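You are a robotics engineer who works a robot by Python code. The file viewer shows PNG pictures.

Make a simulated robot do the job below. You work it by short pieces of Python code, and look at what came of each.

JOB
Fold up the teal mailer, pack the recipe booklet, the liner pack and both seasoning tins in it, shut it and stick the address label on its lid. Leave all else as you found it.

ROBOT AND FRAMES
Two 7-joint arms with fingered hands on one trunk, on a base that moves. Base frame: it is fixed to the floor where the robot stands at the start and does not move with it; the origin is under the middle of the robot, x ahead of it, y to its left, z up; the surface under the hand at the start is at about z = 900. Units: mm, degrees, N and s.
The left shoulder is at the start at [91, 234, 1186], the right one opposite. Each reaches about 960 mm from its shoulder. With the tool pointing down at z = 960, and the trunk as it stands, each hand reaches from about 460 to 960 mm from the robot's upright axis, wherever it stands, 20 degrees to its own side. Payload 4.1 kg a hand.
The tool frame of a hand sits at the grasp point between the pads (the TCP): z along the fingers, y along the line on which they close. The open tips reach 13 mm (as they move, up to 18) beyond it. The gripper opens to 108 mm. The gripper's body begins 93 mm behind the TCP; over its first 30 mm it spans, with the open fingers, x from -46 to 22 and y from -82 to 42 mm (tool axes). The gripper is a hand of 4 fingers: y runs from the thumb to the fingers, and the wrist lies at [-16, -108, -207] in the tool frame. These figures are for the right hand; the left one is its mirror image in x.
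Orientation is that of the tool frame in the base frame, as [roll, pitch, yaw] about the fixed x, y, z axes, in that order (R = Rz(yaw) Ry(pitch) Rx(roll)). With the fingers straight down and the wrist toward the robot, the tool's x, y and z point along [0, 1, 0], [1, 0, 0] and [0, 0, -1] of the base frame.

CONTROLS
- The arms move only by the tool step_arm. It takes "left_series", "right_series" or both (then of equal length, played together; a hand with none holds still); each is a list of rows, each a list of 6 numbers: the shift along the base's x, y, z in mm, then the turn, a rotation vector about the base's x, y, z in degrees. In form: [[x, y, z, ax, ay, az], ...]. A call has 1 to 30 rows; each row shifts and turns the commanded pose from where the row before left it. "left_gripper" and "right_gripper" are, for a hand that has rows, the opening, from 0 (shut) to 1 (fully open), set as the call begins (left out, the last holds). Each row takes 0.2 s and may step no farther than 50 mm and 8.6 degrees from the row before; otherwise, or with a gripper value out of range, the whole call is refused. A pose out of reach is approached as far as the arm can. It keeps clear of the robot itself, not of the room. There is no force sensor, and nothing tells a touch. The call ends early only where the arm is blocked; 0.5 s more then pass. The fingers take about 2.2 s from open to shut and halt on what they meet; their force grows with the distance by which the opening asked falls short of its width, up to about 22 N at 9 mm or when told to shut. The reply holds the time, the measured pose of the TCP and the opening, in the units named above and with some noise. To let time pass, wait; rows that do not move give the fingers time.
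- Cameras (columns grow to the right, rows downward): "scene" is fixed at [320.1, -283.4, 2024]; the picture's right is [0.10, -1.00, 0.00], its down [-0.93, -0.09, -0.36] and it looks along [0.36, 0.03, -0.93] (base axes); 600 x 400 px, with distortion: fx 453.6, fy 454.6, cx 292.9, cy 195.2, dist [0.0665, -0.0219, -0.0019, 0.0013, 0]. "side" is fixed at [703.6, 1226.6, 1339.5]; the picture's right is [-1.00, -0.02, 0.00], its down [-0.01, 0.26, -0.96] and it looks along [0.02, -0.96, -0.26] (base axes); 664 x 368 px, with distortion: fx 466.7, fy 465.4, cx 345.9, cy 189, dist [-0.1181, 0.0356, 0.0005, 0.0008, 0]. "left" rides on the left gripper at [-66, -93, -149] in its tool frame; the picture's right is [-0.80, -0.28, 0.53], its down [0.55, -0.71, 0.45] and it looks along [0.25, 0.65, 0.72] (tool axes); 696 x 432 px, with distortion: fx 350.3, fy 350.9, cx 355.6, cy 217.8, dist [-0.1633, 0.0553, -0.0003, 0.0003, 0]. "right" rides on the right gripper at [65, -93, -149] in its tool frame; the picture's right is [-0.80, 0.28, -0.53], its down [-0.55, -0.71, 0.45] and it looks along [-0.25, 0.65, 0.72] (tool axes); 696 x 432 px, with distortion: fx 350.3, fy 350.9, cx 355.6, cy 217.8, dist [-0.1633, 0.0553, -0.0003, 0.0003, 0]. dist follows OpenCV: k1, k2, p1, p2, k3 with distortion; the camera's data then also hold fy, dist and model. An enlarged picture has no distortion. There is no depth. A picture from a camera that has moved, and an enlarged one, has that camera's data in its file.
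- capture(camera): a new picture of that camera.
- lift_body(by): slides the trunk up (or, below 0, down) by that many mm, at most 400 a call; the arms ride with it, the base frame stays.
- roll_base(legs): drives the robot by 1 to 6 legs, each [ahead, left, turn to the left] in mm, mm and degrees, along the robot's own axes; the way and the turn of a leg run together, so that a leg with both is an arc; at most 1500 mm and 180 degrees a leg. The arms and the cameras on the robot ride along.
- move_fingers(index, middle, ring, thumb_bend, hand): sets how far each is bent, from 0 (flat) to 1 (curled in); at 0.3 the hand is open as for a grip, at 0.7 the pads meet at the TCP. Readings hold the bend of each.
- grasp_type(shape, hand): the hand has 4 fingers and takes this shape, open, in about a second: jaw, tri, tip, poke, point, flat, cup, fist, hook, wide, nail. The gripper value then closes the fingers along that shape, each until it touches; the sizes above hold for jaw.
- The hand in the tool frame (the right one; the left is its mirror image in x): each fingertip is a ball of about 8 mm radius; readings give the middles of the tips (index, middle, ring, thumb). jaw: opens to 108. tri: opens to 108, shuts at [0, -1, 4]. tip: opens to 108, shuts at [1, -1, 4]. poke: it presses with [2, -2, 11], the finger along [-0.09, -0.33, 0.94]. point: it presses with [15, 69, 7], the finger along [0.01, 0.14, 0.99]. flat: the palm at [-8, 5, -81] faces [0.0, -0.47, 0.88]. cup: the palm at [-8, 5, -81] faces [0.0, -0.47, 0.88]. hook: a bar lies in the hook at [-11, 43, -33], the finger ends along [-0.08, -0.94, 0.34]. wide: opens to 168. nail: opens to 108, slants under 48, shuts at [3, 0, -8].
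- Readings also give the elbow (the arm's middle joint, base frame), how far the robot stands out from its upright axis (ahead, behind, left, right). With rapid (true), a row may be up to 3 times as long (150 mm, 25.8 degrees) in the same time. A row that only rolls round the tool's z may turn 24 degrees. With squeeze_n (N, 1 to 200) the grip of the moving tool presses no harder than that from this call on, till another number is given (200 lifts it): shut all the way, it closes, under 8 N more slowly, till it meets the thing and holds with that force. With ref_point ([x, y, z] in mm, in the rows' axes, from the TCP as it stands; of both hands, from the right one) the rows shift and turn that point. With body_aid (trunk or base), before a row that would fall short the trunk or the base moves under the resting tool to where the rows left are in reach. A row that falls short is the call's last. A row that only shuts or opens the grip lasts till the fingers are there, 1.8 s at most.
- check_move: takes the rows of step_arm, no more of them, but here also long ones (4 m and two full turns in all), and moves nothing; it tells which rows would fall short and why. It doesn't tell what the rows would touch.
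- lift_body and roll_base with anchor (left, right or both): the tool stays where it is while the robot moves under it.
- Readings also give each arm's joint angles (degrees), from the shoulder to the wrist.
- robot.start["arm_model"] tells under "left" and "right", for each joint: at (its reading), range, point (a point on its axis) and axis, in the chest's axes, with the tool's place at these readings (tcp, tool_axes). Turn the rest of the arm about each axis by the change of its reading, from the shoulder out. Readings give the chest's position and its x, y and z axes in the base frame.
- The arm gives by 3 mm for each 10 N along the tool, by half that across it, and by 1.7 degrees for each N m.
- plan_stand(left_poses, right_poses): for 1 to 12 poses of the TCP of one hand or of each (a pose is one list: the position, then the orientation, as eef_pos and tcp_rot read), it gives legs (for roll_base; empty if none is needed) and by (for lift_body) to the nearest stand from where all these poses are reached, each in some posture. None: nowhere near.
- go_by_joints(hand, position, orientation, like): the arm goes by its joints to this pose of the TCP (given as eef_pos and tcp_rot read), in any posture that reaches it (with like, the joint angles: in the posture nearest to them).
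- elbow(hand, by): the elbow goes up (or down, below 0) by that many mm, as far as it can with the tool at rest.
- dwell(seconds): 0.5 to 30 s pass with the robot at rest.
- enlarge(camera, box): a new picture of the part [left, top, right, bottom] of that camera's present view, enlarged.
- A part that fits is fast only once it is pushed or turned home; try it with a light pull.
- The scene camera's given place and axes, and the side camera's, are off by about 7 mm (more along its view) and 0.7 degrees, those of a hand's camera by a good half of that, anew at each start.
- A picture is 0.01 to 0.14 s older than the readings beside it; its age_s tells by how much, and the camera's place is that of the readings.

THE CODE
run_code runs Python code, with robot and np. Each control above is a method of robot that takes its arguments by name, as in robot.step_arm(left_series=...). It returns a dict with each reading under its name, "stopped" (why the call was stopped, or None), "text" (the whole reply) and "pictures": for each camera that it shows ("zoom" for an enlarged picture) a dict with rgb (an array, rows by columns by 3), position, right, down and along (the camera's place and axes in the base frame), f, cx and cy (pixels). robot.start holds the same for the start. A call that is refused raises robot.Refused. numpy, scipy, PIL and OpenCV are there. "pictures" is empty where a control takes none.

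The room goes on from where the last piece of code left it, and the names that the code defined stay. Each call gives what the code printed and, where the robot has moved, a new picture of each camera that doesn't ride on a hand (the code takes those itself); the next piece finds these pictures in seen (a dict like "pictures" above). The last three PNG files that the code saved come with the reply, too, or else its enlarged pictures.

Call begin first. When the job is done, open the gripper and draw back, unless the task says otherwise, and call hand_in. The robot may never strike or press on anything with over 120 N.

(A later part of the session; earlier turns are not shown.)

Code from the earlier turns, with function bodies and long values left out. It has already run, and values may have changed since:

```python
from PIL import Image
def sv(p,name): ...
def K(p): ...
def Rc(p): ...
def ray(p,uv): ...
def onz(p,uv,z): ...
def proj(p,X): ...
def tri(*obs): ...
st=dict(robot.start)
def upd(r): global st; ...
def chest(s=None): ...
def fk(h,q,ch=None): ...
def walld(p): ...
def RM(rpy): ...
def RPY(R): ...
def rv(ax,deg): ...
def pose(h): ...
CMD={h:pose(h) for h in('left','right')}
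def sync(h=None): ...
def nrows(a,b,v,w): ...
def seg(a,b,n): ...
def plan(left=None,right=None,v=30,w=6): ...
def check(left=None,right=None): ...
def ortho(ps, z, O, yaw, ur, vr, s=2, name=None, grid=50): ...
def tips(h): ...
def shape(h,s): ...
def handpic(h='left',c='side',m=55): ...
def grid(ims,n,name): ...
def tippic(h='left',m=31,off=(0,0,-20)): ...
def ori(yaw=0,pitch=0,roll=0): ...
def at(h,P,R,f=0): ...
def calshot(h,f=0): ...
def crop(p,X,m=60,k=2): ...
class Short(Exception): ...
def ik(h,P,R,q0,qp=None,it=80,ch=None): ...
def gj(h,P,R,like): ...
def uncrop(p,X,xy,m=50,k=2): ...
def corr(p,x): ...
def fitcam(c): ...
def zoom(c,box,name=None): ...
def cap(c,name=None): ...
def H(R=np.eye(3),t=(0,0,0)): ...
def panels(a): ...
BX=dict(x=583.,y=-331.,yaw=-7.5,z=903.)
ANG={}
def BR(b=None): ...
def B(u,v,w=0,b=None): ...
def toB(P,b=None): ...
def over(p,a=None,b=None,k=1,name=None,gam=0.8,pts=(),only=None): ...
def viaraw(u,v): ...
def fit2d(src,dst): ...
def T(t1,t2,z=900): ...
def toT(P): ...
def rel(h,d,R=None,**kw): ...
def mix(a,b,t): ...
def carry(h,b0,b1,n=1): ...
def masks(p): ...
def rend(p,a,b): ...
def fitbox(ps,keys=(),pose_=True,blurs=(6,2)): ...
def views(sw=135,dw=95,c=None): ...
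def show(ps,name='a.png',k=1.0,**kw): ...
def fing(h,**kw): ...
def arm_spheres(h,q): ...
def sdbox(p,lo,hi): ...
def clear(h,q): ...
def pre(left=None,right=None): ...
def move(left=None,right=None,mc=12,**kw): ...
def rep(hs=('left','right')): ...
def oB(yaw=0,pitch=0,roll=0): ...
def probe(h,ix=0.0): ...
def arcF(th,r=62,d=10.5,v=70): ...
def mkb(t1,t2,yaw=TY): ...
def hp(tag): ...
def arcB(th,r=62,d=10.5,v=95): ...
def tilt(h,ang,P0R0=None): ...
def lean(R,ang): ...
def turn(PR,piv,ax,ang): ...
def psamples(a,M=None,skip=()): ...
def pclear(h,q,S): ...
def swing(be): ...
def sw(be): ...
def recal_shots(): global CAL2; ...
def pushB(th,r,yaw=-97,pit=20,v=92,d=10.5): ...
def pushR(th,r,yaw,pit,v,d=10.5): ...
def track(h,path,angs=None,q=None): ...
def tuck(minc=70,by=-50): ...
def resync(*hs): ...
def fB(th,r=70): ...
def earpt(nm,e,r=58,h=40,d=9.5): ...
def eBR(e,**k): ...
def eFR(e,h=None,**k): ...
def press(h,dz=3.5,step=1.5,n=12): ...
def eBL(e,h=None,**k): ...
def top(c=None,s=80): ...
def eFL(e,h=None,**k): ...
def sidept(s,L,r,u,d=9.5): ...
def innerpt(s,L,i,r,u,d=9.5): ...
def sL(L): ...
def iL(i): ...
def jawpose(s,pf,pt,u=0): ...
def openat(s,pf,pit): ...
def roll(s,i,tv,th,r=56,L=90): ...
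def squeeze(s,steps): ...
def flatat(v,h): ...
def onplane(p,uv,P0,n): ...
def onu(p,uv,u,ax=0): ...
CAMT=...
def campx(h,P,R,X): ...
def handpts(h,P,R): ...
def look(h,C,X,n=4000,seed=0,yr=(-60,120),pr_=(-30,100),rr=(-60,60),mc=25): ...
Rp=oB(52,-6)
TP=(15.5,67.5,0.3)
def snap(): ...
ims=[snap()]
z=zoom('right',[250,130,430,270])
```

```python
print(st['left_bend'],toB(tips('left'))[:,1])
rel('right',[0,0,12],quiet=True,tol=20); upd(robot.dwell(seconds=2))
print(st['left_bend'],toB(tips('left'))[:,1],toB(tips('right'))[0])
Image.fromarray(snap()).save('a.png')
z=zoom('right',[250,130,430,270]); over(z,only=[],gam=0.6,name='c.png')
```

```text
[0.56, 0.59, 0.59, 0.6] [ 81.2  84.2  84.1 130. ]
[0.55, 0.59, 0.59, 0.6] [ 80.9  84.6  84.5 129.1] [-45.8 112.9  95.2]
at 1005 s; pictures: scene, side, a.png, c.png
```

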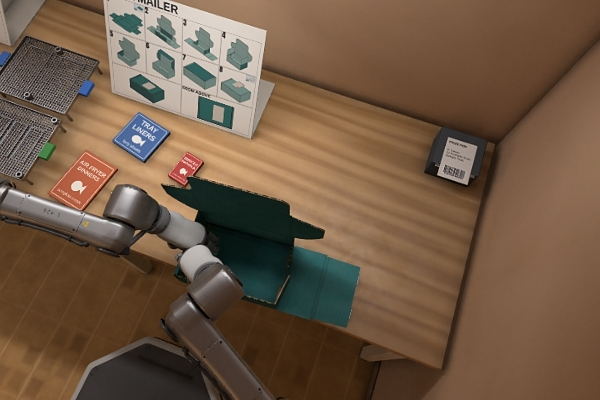

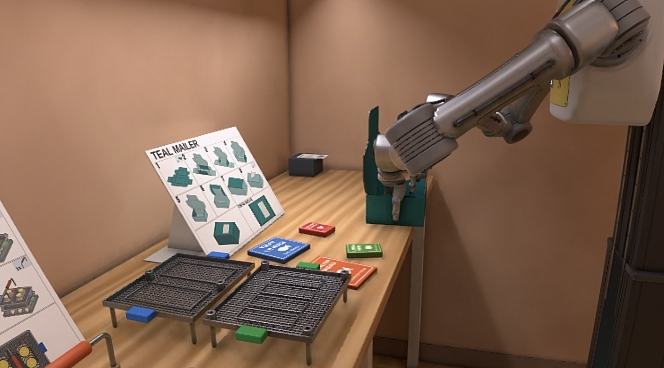

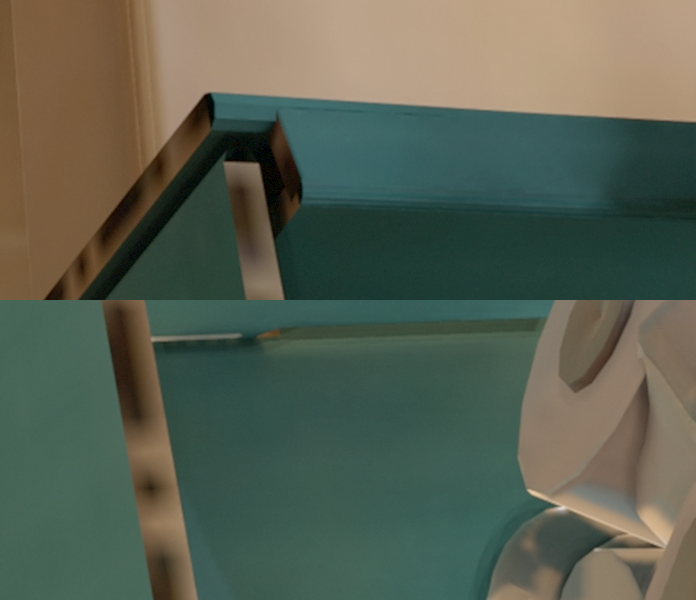

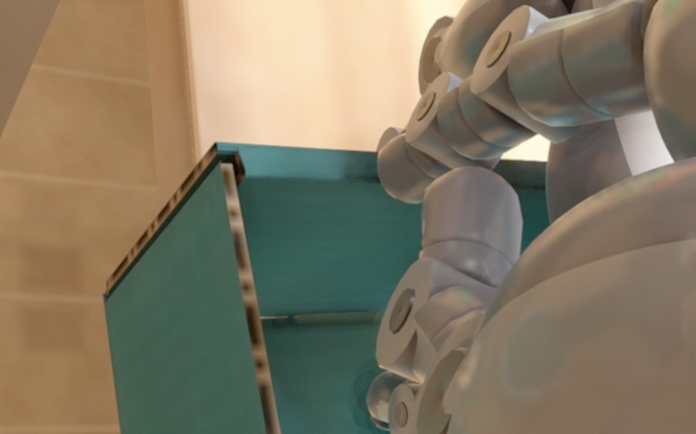

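```python
move(right=[at('right',B(-52,100,135),Rp,TP),(B(-30,-70,140),oB(75,0))],v=15,w=5)
move(left=CMD['left'],lg=0.6,quiet=True,tol=14,squeeze_n=200); upd(robot.dwell(seconds=1.0))
print(toB(tips('left')))
move(left=(B(-3,113,125),oB(-90,0)),v=12)
pr=cap('right'); u=proj(pr,B(0,114,20))[0]; z2=zoom('right',[u[0]-80,u[1]-50,u[0]+80,u[1]+50]); over(z2,only=[],gam=0.6,name='b.png')
v=views(); fitbox(v,keys=(),pose_=True); over(v[0],name='a.png')
```

```text
R inB [-30.7 -67.6 140.3] err [-0.3  2.5  0.3] rerr [ 0.1 -0.2 -0. ] w 103.8 q [ 18  61 -25 120  86 -68 -39] (117, 'elbow', 'rwall')
[[-12.5  68.8  20.4]
 [  4.6  68.2  20.2]
 [ 23.   68.6  24.5]
 [ -0.  148.8  21.2]]
L inB [ -3.8 111.4 125.3] err [-1.  -1.5  0.3] rerr [-0.2 -0.1 -0.1] w 63.9 q [ 59  29 -78 110  58 -50   8] (207, 'palm', 'table')
box T [580.4   8.6] yaw -9.4 {'F': 88, 'B': 91, 'DL': 0, 'T': 0, 'BR': 96, 'FR': 70, 'BL': 89, 'FL': 91, 'L': 90, 'Li': 180}
at 1012 s; pictures: scene, side, b.png, a.png
```

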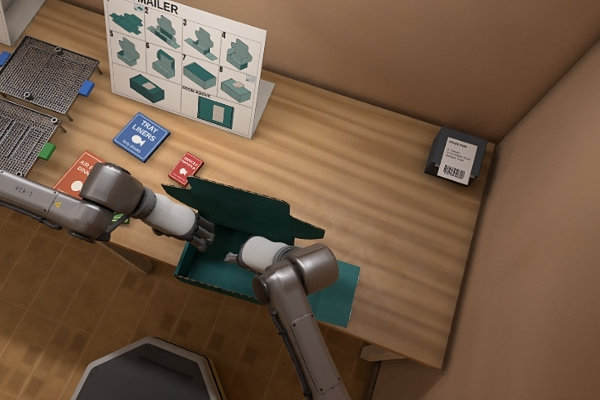

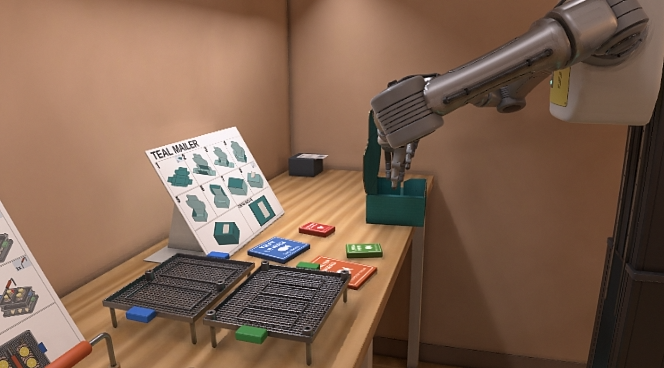

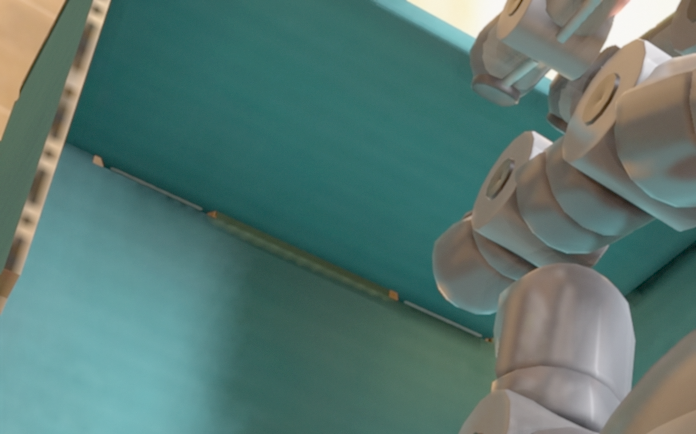

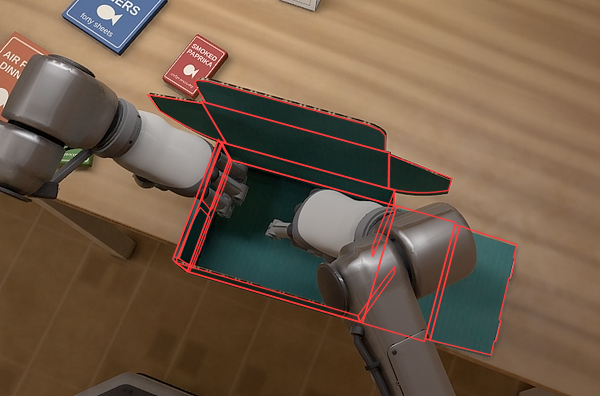

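```python
for uu,n in((-43,'a.png'),(43,'b.png')):
    u=proj(pr,B(uu,114,0))[0]; z2=zoom('right',[u[0]-33,u[1]-20,u[0]+25,u[1]+16]); over(z2,only=[],gam=0.5,name=n)
print(toB(pr['position']))
X=B(0,114,0)
for C in (B(-20,-200,140),B(-30,-230,150),B(-60,-220,150)):
    print(toB(C))
    for o in look('right',C,X,n=1500,yr=(-10,130),pr_=(0,80),rr=(-60,60)): print(o)
```

```text
[-114.6 -142.5  288.1]
[ -20. -200.  140.]
(202, [120.0, 33.0, -14.0], [322.0, 313.0], [28.0, 42.0, -25.0, 76.0, 121.0, -96.0, -105.0], [661.0, -200.0, 1098.0], [-8.0, -22.0, 83.0])
[ -30. -230.  150.]
(113, [33.0, 16.0, 23.0], [42.0, 115.0], [21.0, 45.0, -17.0, 71.0, 103.0, -58.0, -48.0], [612.0, -313.0, 1070.0], [83.0, -159.0, 19.0])
(202, [119.0, 32.0, -16.0], [318.0, 305.0], [27.0, 45.0, -23.0, 77.0, 122.0, -96.0, -106.0], [651.0, -234.0, 1111.0], [-10.0, -52.0, 94.0])
(202, [129.0, 25.0, -38.0], [256.0, 278.0], [22.0, 47.0, -16.0, 85.0, 122.0, -90.0, -120.0], [627.0, -243.0, 1133.0], [7.0, -49.0, 120.0])
(207, [116.0, 36.0, -11.0], [321.0, 317.0], [28.0, 45.0, -23.0, 74.0, 124.0, -98.0, -103.0], [656.0, -236.0, 1103.0], [-14.0, -51.0, 96.0])
[ -60. -220.  150.]
(151, [115.0, 14.0, -42.0], [275.0, 186.0], [14.0, 50.0, -15.0, 99.0, 111.0, -69.0, -118.0], [576.0, -237.0, 1144.0], [28.0, -61.0, 107.0])
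(152, [126.0, 6.0, -43.0], [310.0, 232.0], [14.0, 52.0, -19.0, 102.0, 109.0, -73.0, -125.0], [570.0, -222.0, 1148.0], [1.0, -51.0, 96.0])
(154, [109.0, 23.0, -28.0], [279.0, 218.0], [17.0, 49.0, -17.0, 92.0, 115.0, -75.0, -106.0], [599.0, -243.0, 1129.0], [19.0, -60.0, 94.0])
(159, [123.0, 2.0, -52.0], [289.0, 184.0], [11.0, 52.0, -16.0, 105.0, 109.0, -65.0, -130.0], [553.0, -228.0, 1152.0], [20.0, -55.0, 114.0])
at 1012 s; pictures: a.png, b.png
```

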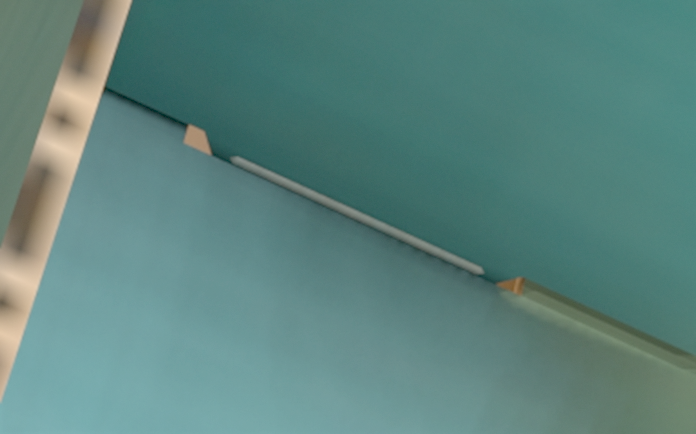

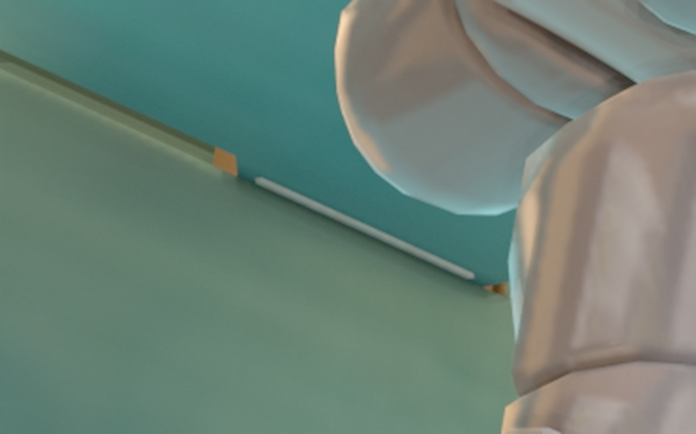

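```python
move(left=(B(-10,130,175),oB(-80,0)),v=20)
shape('left','point'); shape('right','fist'); upd(robot.dwell(seconds=1.5))
TPL=np.array(st['left_fingertips'][0]); print(TPL, st['right_fingertips'])
R=oB(-24,53,35); C=B(-80-215,112,82+16); P=C-R@CAMT['right'][0]
Rl=oB(-55,-6)
path=[(B(-60,-70,175),oB(65,10,0)),(B(-130,-20,175),oB(15,40,20)),(P+np.array([0,0,50]),R),(P,R)]
lp=[at('left',B(0,114,125),Rl,TPL)]
track('left',lp)
move(left=lp,v=20,w=6)
move(right=path,v=25,w=6)
move(left=at('left',B(0,113.5,99),Rl,TPL),v=8)
LV=(P,R)
def lev(name,X=None,s=42):
    pr=cap('right'); u=proj(pr,B(-50,120,86) if X is None else X)[0]; z=zoom('right',[u[0]-s,u[1]-s*.62,u[0]+s,u[1]+s*.62]); over(z,only=[],gam=0.5,name=name); return z
z=lev('a.png'); cap('right','b.png'); print(toB(tips('left'))[0])
```

```text
L inB [-10.9 131.2 175. ] err [-0.7  1.3  0. ] rerr [-0.2 -0.1  0.3] w 63.9 q [ 59  33 -74 119  51 -58  23] (233, 'elbow', 'racks')
[-15.   68.3  -0.1] [[7.9, 13.6, -16.7], [-11.6, -8.3, -61.7], [-27.1, -9.7, -67.7], [9.5, 20.9, -30.5]]
0 [ 50  32 -74 122  33 -72  47] 0.0 (194, 'elbow', 'racks') (47, 'palm', 'DL')
L inB [-26.5 180.4 131.9] err [ 0.5  2.1 -0.1] rerr [ 0.1  0.  -0.1] w 103.5 q [ 49  32 -74 124  33 -74  47] (193, 'elbow', 'racks')
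R inB [-115.4   68.    76.3] err [-0.7  1.2 -0.1] rerr [ 0.   0.1 -0.2] w 0.0 q [-36  12 -28 123  50  15 -34] (162, 'palm', 'table')
L inB [-27.7 176.8 106.2] err [-1.2 -0.7  0.2] rerr [ 0.1  0.  -0.2] w 103.5 q [ 48  32 -76 120  31 -71  47] (186, 'elbow', 'racks')
[ -1.2 112.5  99. ]
at 1026 s; pictures: scene, side, a.png, b.png
```

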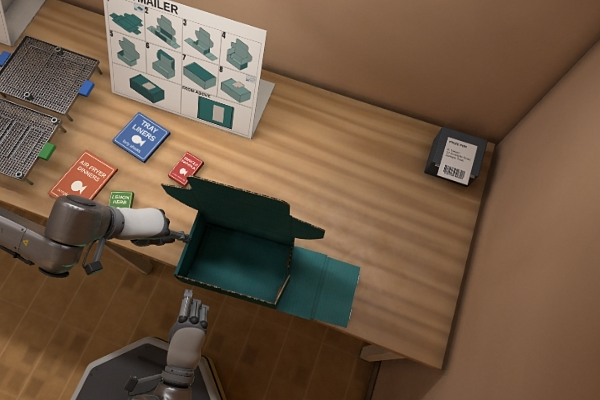

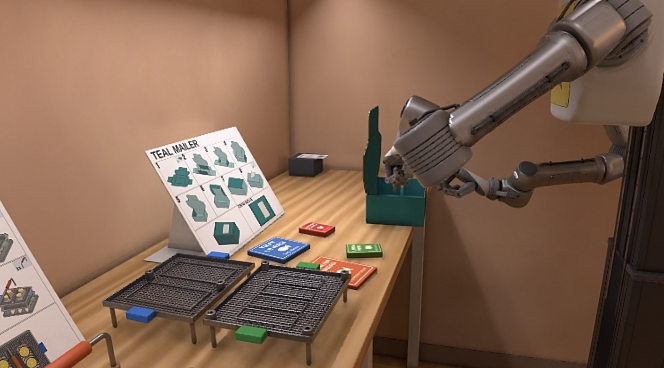

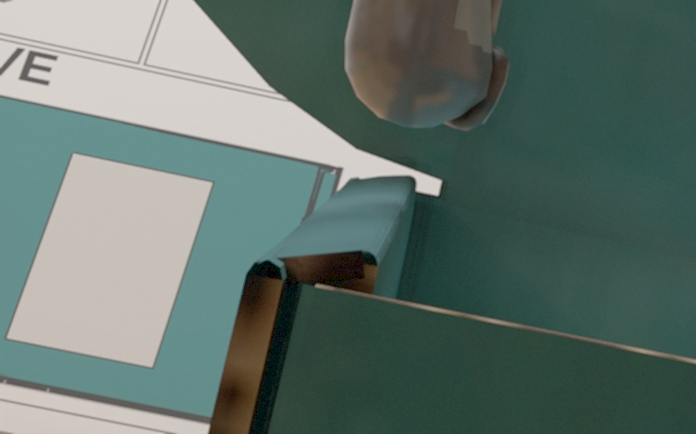

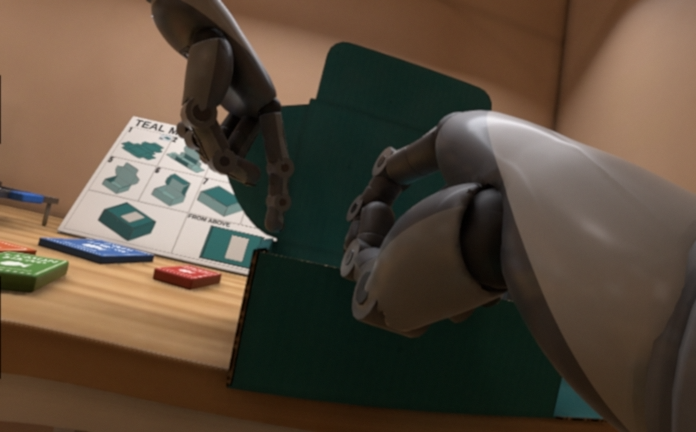

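```python
for i in range(7):
    rel('left',[0,0,-1.5],quiet=True,tol=16)
    print(i,'err',(pose('left')[0]-CMD['left'][0]).round(1),'tip',toB(tips('left'))[0])
lev('a.png')
for i in range(5):
    rel('left',[0,0,-1.5],quiet=True,tol=16)
    print(i,'err',(pose('left')[0]-CMD['left'][0]).round(1),'tip',toB(tips('left'))[0])
lev('b.png');
```

```text
0 err [-1.6 -0.  -0.1] tip [ -1.7 113.1  97.2]
1 err [-0.6  1.1  1.9] tip [ -0.9 114.4  97.7]
2 err [-0.2 -0.2  1.4] tip [ -0.3 113.2  95.7]
3 err [ 0.   0.4 -0.2] tip [ -0.2 113.8  92.6]
4 err [-1.  -0.3  0.5] tip [ -1.1 112.9  91.8]
5 err [-1.3  0.1  1.5] tip [ -1.5 113.3  91.5]
6 err [-0.9  0.1  1.5] tip [ -0.8 113.4  90.3]
0 err [-2.   0.9  2.6] tip [ -2.2 113.9  90.2]
1 err [-1.2  1.6  4.3] tip [ -1.5 114.7  90.6]
2 err [-0.1  0.6  3. ] tip [ -0.3 113.8  88.2]
3 err [-0.2  0.5  4.4] tip [ -0.4 114.   89.3]
4 err [-0.4  0.8  5.5] tip [ -0.1 113.3  88.2]
at 1033 s; pictures: scene, side, a.png, b.png
```

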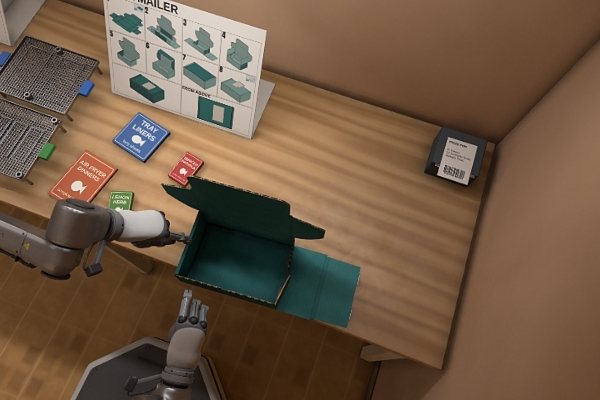

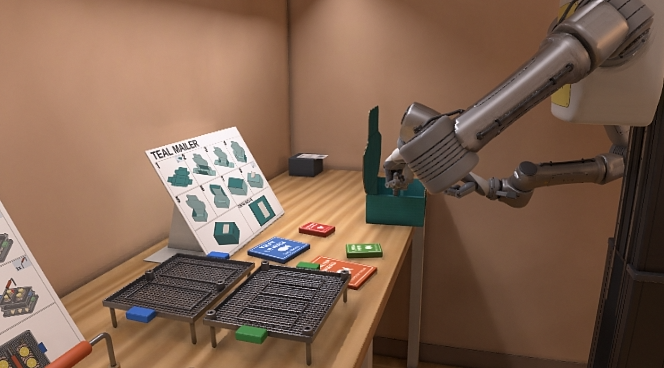

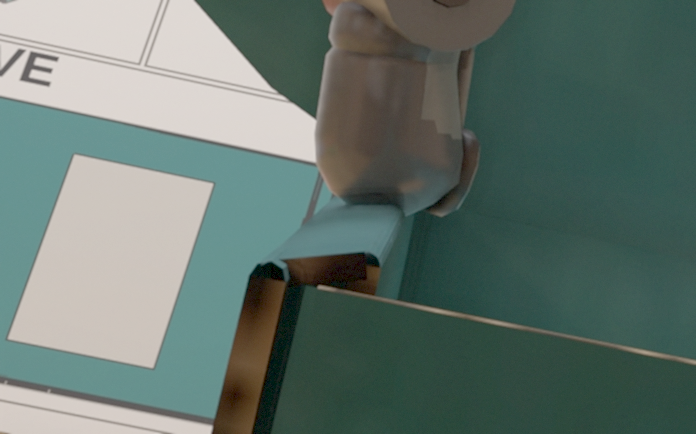

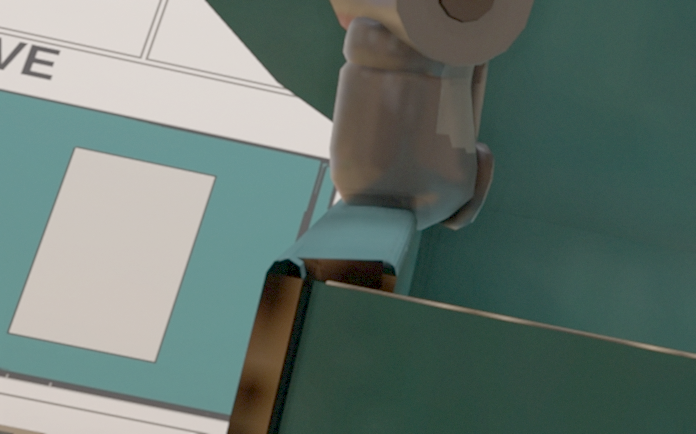

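```python
for i in range(3):
    rel('left',[0,0,-1.5],quiet=True,tol=18)
    print(i,'err',(pose('left')[0]-CMD['left'][0]).round(1),'tip',toB(tips('left'))[0])
upd(robot.dwell(seconds=1))
lev('a.png')
rel('left',[0,0,8],quiet=True,tol=18); rel('left',[0,0,14],quiet=True,tol=18); upd(robot.dwell(seconds=1))
lev('b.png');
```

```text
0 err [-0.5 -1.5  6.4] tip [ -0.9 112.4  88.4]
1 err [-0.1 -1.   6.9] tip [  0.2 112.3  88.4]
2 err [ 0.  -0.8  8.5] tip [  0.1 111.9  86.8]
at 1038 s; pictures: scene, side, a.png, b.png
```

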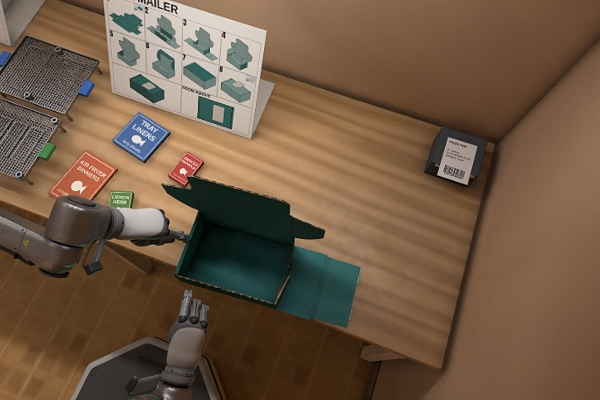

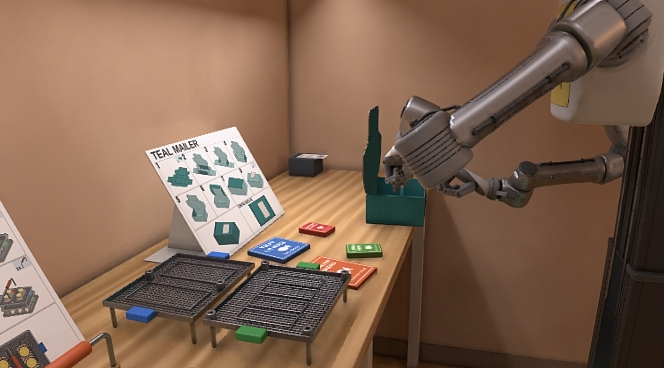

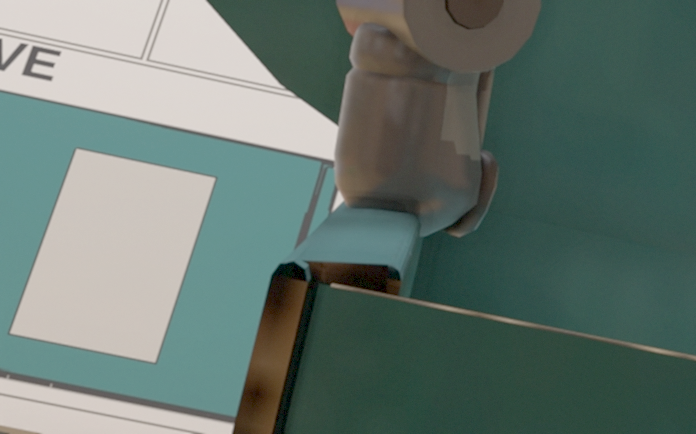

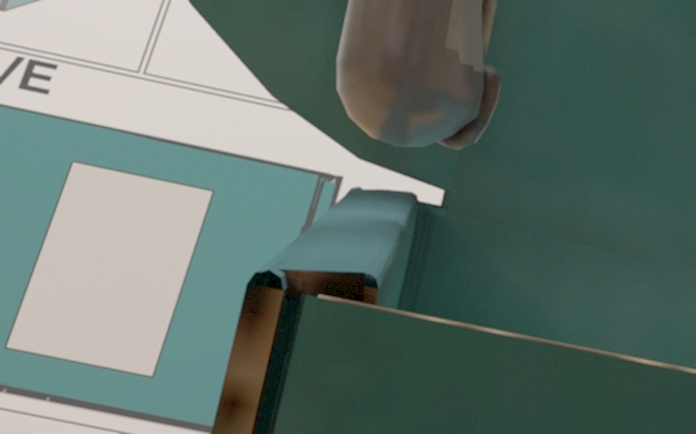

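```python
P,R=LV
move(right=[(P+np.array([0,0,50]),R),(B(-150,-60,170),oB(10,35,15)),(B(-170,-200,150),oB(0,27,0))],v=25,w=6)
move(left=(B(-10,135,165),oB(-85,0)),v=15)
shape('left','jaw'); move(left=(B(-3,117,150),oB(-90,0)),lg=0.4,v=15); upd(robot.dwell(seconds=1.5))
v=views(); fitbox(v,keys=(),pose_=True); over(v[0],name='a.png')
p=top(B(0,-118,40),45); over(p,only=['FR','BR','F','B'],gam=0.6,name='b.png')
print(toB(tips('left')))
```

```text
R inB [-172.9 -197.2  151.1] err [-2.4  3.2  1.1] rerr [-0.  -0.1 -0.2] w 0.0 q [-42  34   6 140  23 -31  12] (241, 'wrist', 'rwall')
L inB [-11.2 134.2 164.4] err [-1.3 -0.5 -0.6] rerr [ 0.1 -0.2  0.2] w 0.2 q [ 61  34 -76 117  55 -53  16] (246, 'elbow', 'racks')
L inB [ -4.4 117.7 149.9] err [-1.3  1.  -0.1] rerr [-0.1 -0.3  0.3] w 55.7 q [ 62  31 -77 112  60 -50   9] (233, 'palm', 'table')
box T [580.4   7.7] yaw -9.7 {'F': 88, 'B': 91, 'DL': 0, 'T': 0, 'BR': 96, 'FR': 70, 'BL': 89, 'FL': 91, 'L': 90, 'Li': 180}
[[-12.6  87.4 145. ]
 [  6.2  87.2 146.2]
 [ 23.1  85.9 150.8]
 [ -2.4 145.9 147.7]]
at 1047 s; pictures: scene, side, a.png, b.png
```

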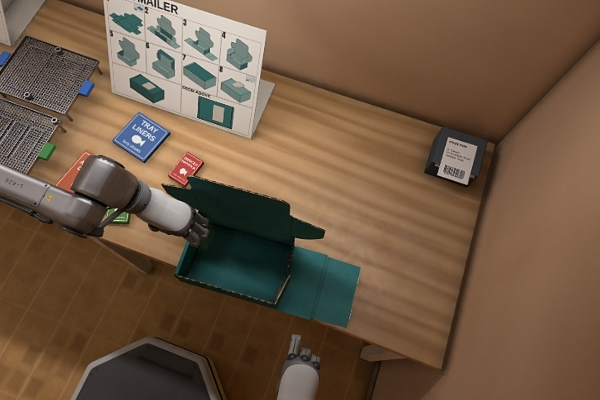

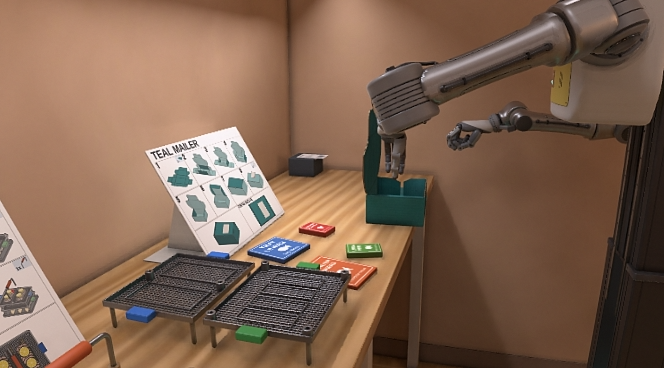

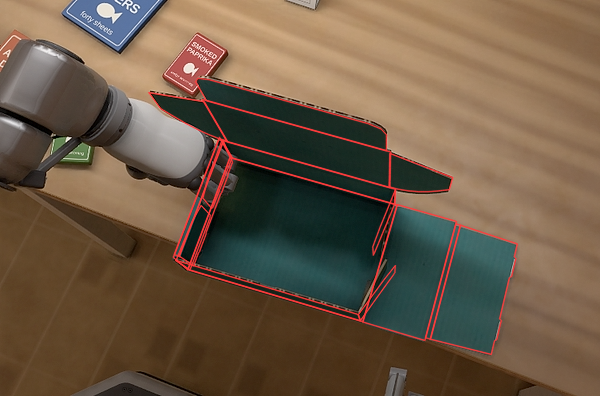

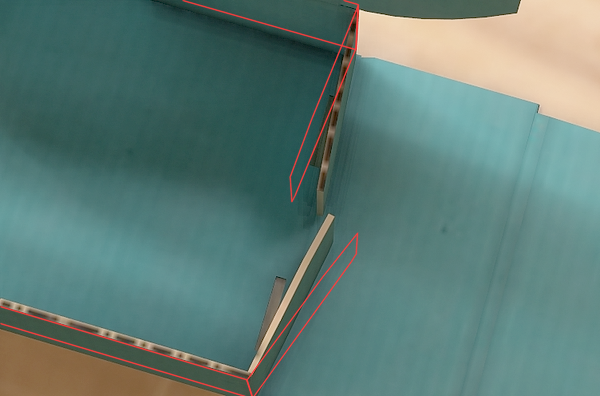

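```python
ANG.update(F=90,BR=86,FR=79,Ls=82)
move(left=(B(-2,117,28),oB(-90,0)),v=14)
move(left=CMD['left'],lg=0,squeeze_n=10,quiet=True); upd(robot.dwell(seconds=2))
print(st['left_grip_width'],toB(tips('left')))
v=views(); fitbox(v,keys=(),pose_=True)
b0=dict(BX); b1=mkb(577,22,-19)
move(left=carry('left',b0,b1,3),v=5,w=1.5)
BX.update(b1)
v=views(); fitbox(v,keys=(),pose_=True); over(v[0],name='a.png')
```

```text
L inB [ -2.  117.2  28.2] err [0.  0.2 0.2] rerr [-0.1 -0.1  0.2] w 41.9 q [ 54  26 -83  98  56 -42   0] (110, 'palm', 'table')
7.4 [[-10.4 108.3  25.9]
 [  7.9 109.   25.9]
 [ 26.  109.1  29.8]
 [ -1.3 130.2  26.3]]
box T [581.5   9.4] yaw -9.0 {'F': 90, 'B': 91, 'DL': 0, 'T': 0, 'BR': 86, 'FR': 79, 'BL': 89, 'FL': 91, 'L': 90, 'Li': 180, 'Ls': 82}
L inB [ 15.7 126.7  28.8] err [ 0.6 -0.3  0.8] rerr [ 0.1 -0.   0. ] w 7.5 q [ 60  26 -85  94  75 -39 -20] (110, 'palm', 'table')
box T [586.8  21.7] yaw -14.0 {'F': 90, 'B': 91, 'DL': 0, 'T': 0, 'BR': 86, 'FR': 79, 'BL': 89, 'FL': 91, 'L': 90, 'Li': 180, 'Ls': 82}
at 1057 s; pictures: scene, side, a.png
```

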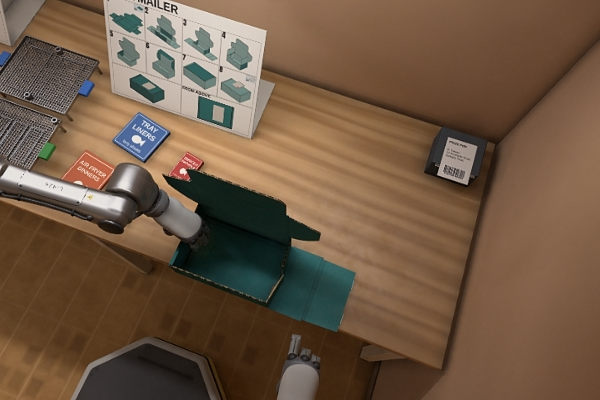

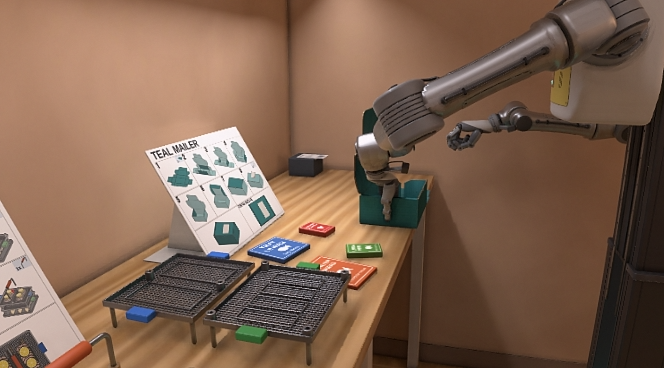

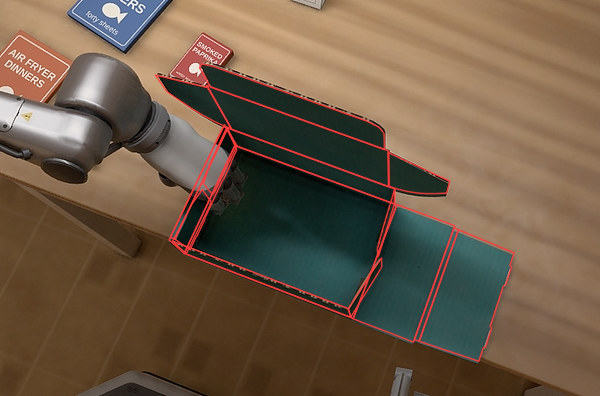

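```python
b0=dict(BX); b1=mkb(572,25,-18.5)
move(left=carry('left',b0,b1,3),v=4,w=1.5)
BX.update(b1)
v=views(); fitbox(v,keys=(),pose_=True); over(v[0],name='a.png')
for vv in (121,-121,-205,-237,-290): print(vv, 517-toT(B(-80,vv,0))[0])
```

```text
L inB [ -8.2 117.9  27.3] err [-0.9 -0.3 -0.7] rerr [ 0.3 -0.1  0.1] w 7.5 q [ 61  26 -86  94  79 -40 -26] (109, 'palm', 'table')
box T [576.   25.5] yaw -16.0 {'F': 90, 'B': 91, 'DL': 0, 'T': 0, 'BR': 86, 'FR': 79, 'BL': 89, 'FL': 91, 'L': 90, 'Li': 180, 'Ls': 82}
121 16.65071439000667
-121 25.2038219403924
-205 28.172669189286637
-237 29.303658617436838
-290 31.17685985781054
at 1058 s; pictures: scene, side, a.png
```

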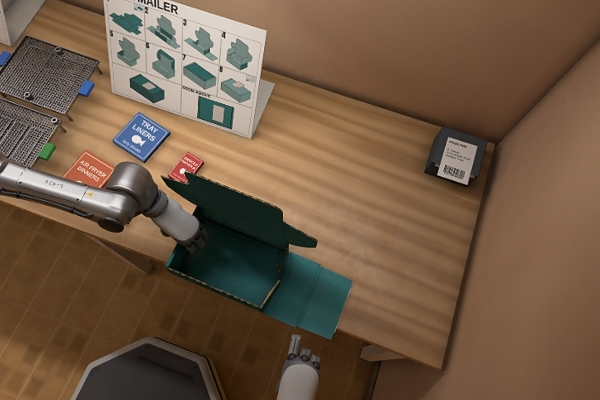

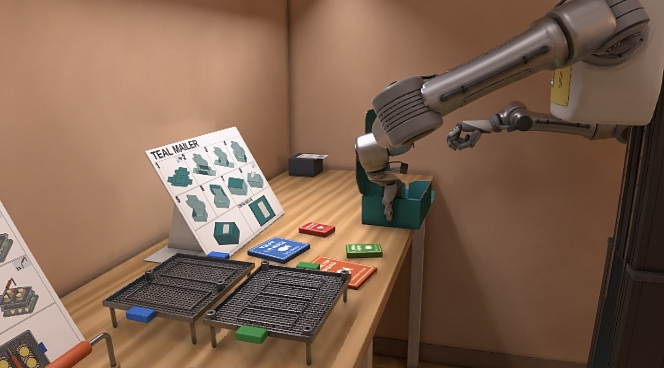

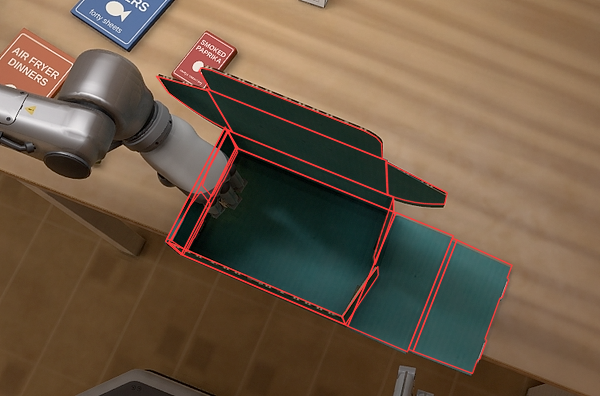

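```python
move(left=CMD['left'],lg=0.35,squeeze_n=200,quiet=True); upd(robot.dwell(seconds=1.2))
rel('left',[0,0,45],quiet=True); rel('left',[0,0,45],quiet=True)
move(left=(B(-5,48,118),oB(-87,0)),lg=0.75,v=15); upd(robot.dwell(seconds=1.0))
probe('right')
tl=np.array(st['left_fingertips'])
for a in(-5,-3,0,3,5):
    R=lean(oB(-87,0),a); print(a,np.round(np.array([toB(B(0,48,0)+R@t) for t in tl]),1).tolist())
v=views(); fitbox(v,keys=(),pose_=True)
```

```text
L inB [ -5.4  48.2 116.4] err [-0.3  0.3 -1.6] rerr [-0.  -0.1  0.2] w 79.0 q [ 65  23 -82 102  63 -45   4] (198, 'palm', 'table')
[[12.3, 105.3, -26.5], [-10.9, -7.2, -60.4], [-26.8, -9.9, -67.0], [10.7, 34.6, -28.9]]
-5 [[-6.8, -0.9, -3.0], [11.5, 1.3, -4.7], [30.5, 0.0, -2.6], [2.4, 95.2, -3.2]]
-3 [[-6.7, -0.9, -3.3], [11.7, 1.3, -4.3], [30.6, 0.0, -1.5], [2.5, 95.2, -3.1]]
0 [[-6.5, -0.9, -3.6], [11.9, 1.3, -3.7], [30.7, 0.0, 0.1], [2.6, 95.2, -3.0]]
3 [[-6.4, -0.9, -3.9], [12.0, 1.3, -3.1], [30.6, 0.0, 1.7], [2.8, 95.2, -2.9]]
5 [[-6.2, -0.9, -4.2], [12.1, 1.3, -2.7], [30.5, 0.0, 2.8], [2.9, 95.2, -2.8]]
box T [574.9  25.2] yaw -16.6 {'F': 90, 'B': 91, 'DL': 0, 'T': 0, 'BR': 86, 'FR': 79, 'BL': 89, 'FL': 91, 'L': 90, 'Li': 180, 'Ls': 82}
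at 1069 s; pictures: scene, side, 1840_zoom.png, 1841_zoom.png
```

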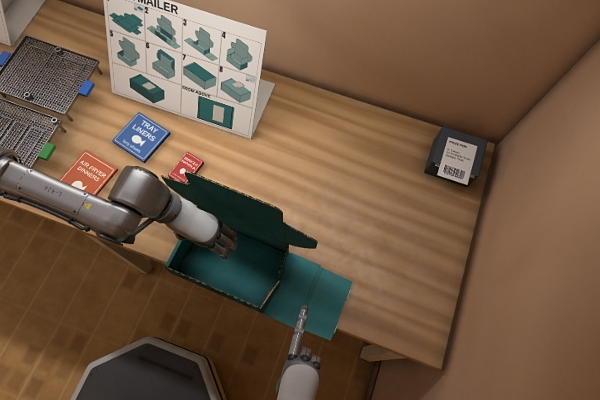

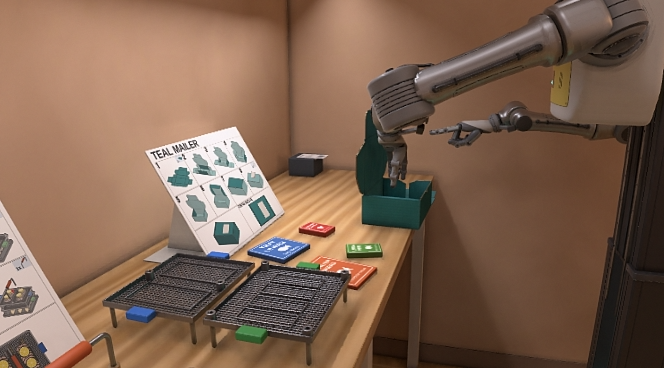

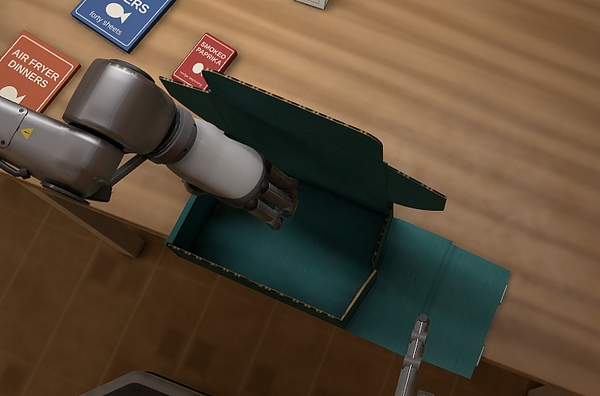

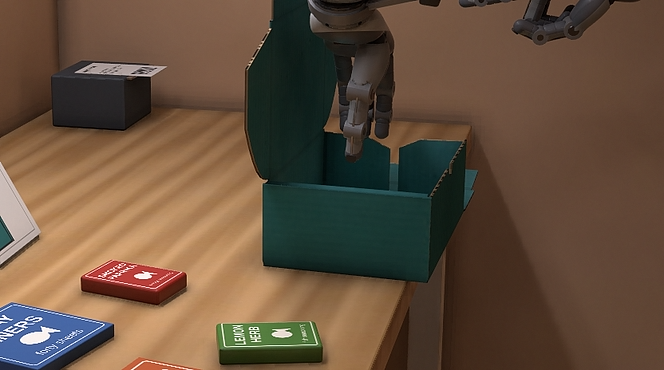

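```python
Rr=oB(0,27); TPR=np.array(st['right_fingertips'][0]); s=-1
move(left=(B(-22,46,15),oB(-87,0)),v=15)
press('left',dz=5.5,step=1.5,n=12)
path=[at('right',B(-110,-237.5,60),Rr,TPR),at('right',B(-105,-237.5,-15),Rr,TPR)]
full=path+[at('right',sidept(s,L,116,-65),Rr,TPR) for L in (0,30,60,90)]+[at('right',innerpt(s,90,i,r,-62),Rr,TPR) for i,r in((40,40),(80,50))]
track('right',full,angs=[{},{},{},{'R':30},{'R':60},{'R':90},{'R':90,'Ri':40},{'R':90,'Ri':80}])
move(right=path,v=20)
move(right=at('right',B(-66,-237.5,-15),Rr,TPR),v=6)
print(toB(tips('right'))[0])
p=top(B(-60,-237,0),40); sv(p,'a.png'); cap('right','b.png')
```

```text
L inB [-21.   46.7  14.7] err [ 1.1  0.4 -0.3] rerr [-0.  -0.1 -0. ] w 79.0 q [ 58  18 -88  92  58 -38   0] (98, 'palm', 'table')
press 5 6.5 [ 9.4  9.3 13.3 10.3]
0 [-43  22   0 117  20 -10   1] 0.0 (175, 'palm', 'table') (147, 'palm', 'R')
1 [-37  21  -4 103  22  -1  -3] 0.0 (151, 'palm', 'table') (120, 'palm', 'Ri')
2 [-33  20  -3 102  22  -5  -2] 0.0 (111, 'palm', 'table') (81, 'palm', 'Ri')
3 [-36  19   0 114  19 -14   0] 0.0 (129, 'palm', 'table') (81, 'palm', 'Ri')
4 [-38  14  -1 124  13 -23   1] 0.0 (155, 'palm', 'table') (81, 'palm', 'Ri')
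5 [-38   6  -5 129   6 -28  -1] 0.0 (168, 'palm', 'table') (82, 'palm', 'Ri')
6 [-39   1  -8 131   2 -31  -2] 0.0 (173, 'palm', 'table') (82, 'palm', 'Ri')
7 [-39  -3 -11 128  -2 -28  -4] 0.0 (157, 'palm', 'table') (83, 'palm', 'F')
R inB [-188.9 -249.6  -83.8] err [-2.   0.8  2.6] rerr [ 0.3 -0.1  0.1] w 53.8 q [-38  21  -4 103  21   0  -2] (155, 'palm', 'table')
R inB [-149.4 -247.7  -87.3] err [-1.   2.5 -0.9] rerr [ 0.3 -0.1  0.1] w 53.8 q [-34  20  -4 102  21  -4  -1] (117, 'palm', 'table')
[ -69.2 -235.   -16.9]
at 1079 s; pictures: scene, side, a.png, b.png
```

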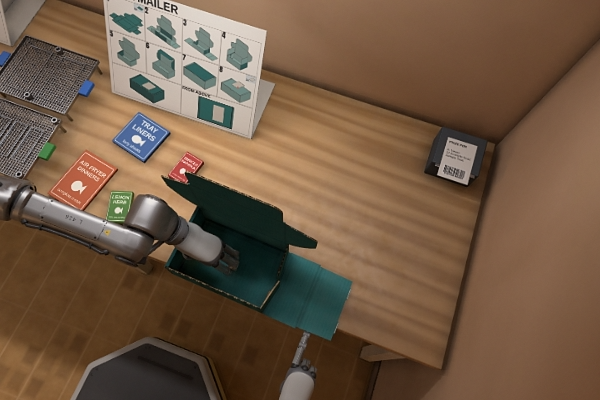

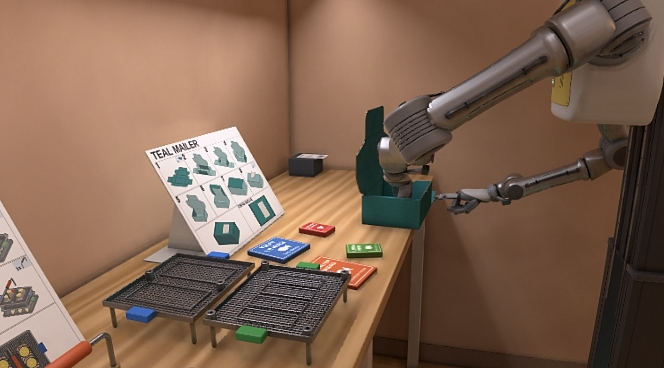

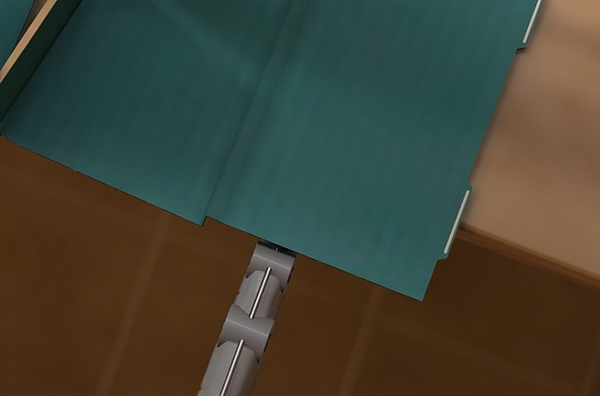

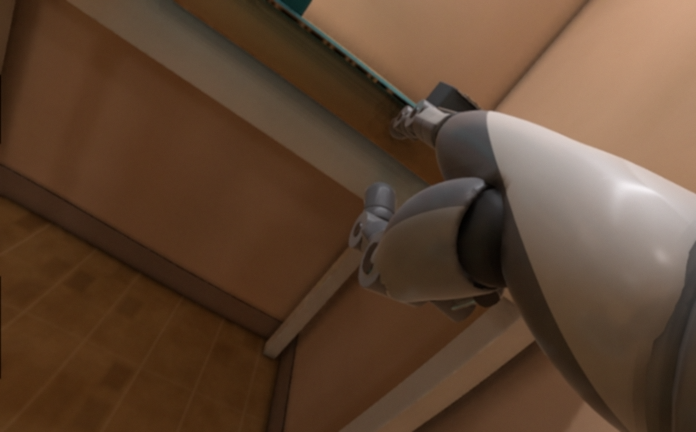

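```python
move(right=[at('right',sidept(s,L,116,u),Rr,TPR) for L,u in ((0,-65),(6,-65),(12,-62),(20,-56),(30,-54),(45,-54))],v=8)
print(toB(tips('right'))[0],toB(sidept(s,45,116,-54)))
v=views(); over(v[0],a=dict(ANG,R=45),name='a.png'); over(v[1],a=dict(ANG,R=45),name='b.png');
```

```text
R inB [-136.9 -223.9    0.6] err [-1.4 -1.  -1.8] rerr [ 0.2  0.  -0.2] w 57.0 q [-36  16   0 119  18 -20   0] (138, 'palm', 'table')
[ -55.9 -220.    75.9] [ -54.  -210.2   73.8]
at 1082 s; pictures: scene, side, a.png, b.png
```

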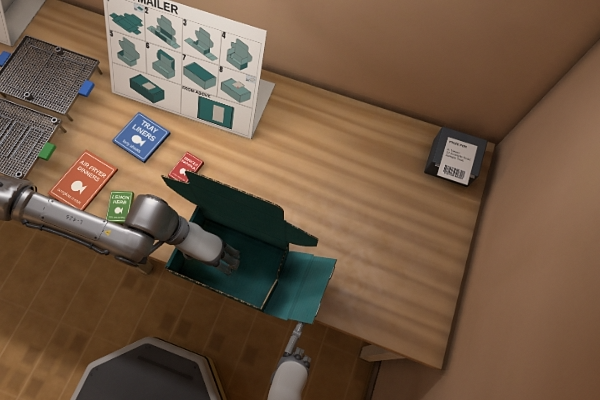

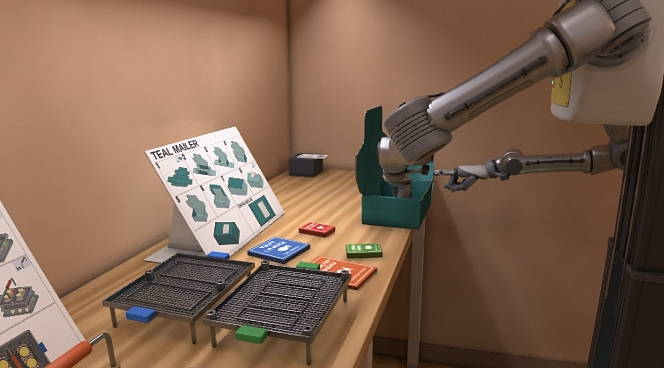

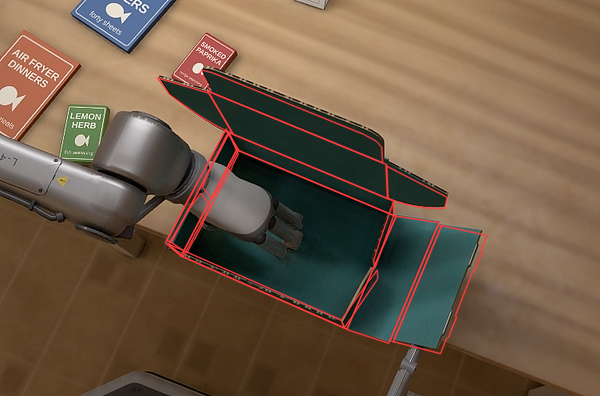

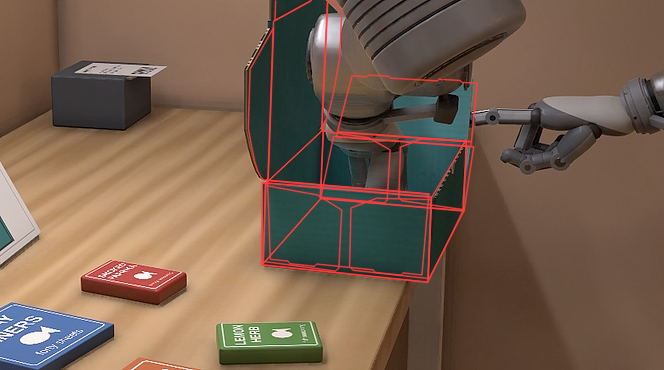

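```python
move(right=[at('right',sidept(s,L,116,-52),Rr,TPR) for L in (55,65,75,83,90,95)],v=8)
print(toB(tips('right'))[0],toB(sidept(s,95,116,-52)))
v=views(); over(v[0],a=dict(ANG,R=90,BR=90,FR=90),name='a.png'); over(v[1],a=dict(ANG,R=90),name='b.png'); cap('right','c.png');
```

```text
R inB [-135.1 -132.6   44. ] err [-1.1  0.9  0.5] rerr [ 0.3 -0.1 -0.2] w 52.2 q [-38   5  -7 129   2 -29   2] (164, 'palm', 'table')
[ -54.9 -124.6  111.5] [ -52.  -120.9  114.9]
at 1086 s; pictures: scene, side, a.png, b.png, c.png
```

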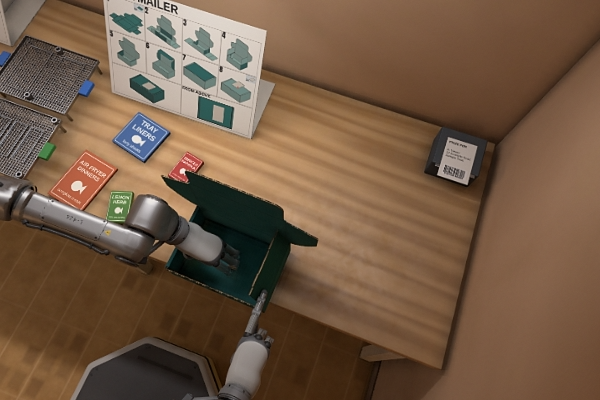

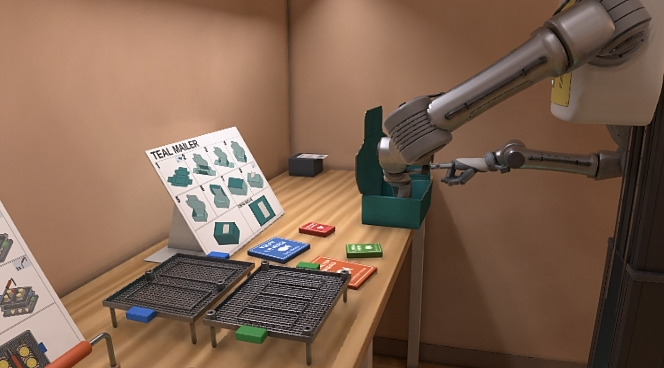

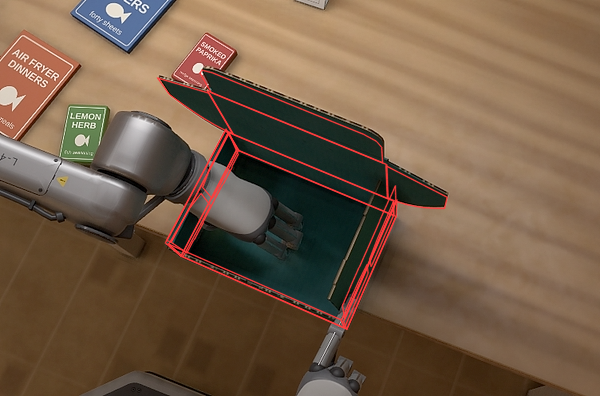

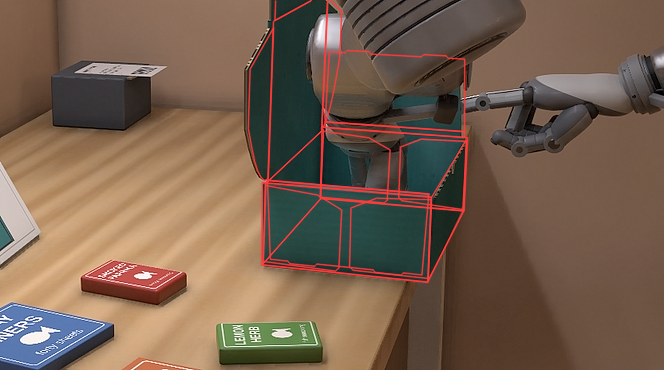

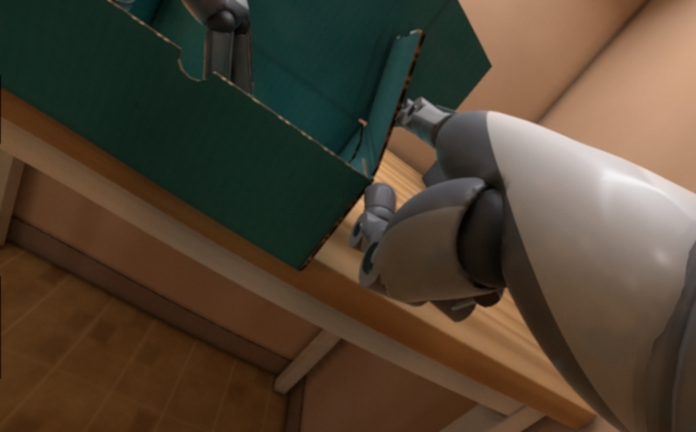

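```python
z=zoom('right',[290,90,440,200]); over(z,only=[],gam=0.55,name='a.png')
p=top(B(0,-110,80),42); over(p,only=[],gam=0.5,name='b.png');
```

```text
at 1086 s; pictures: a.png, b.png
```

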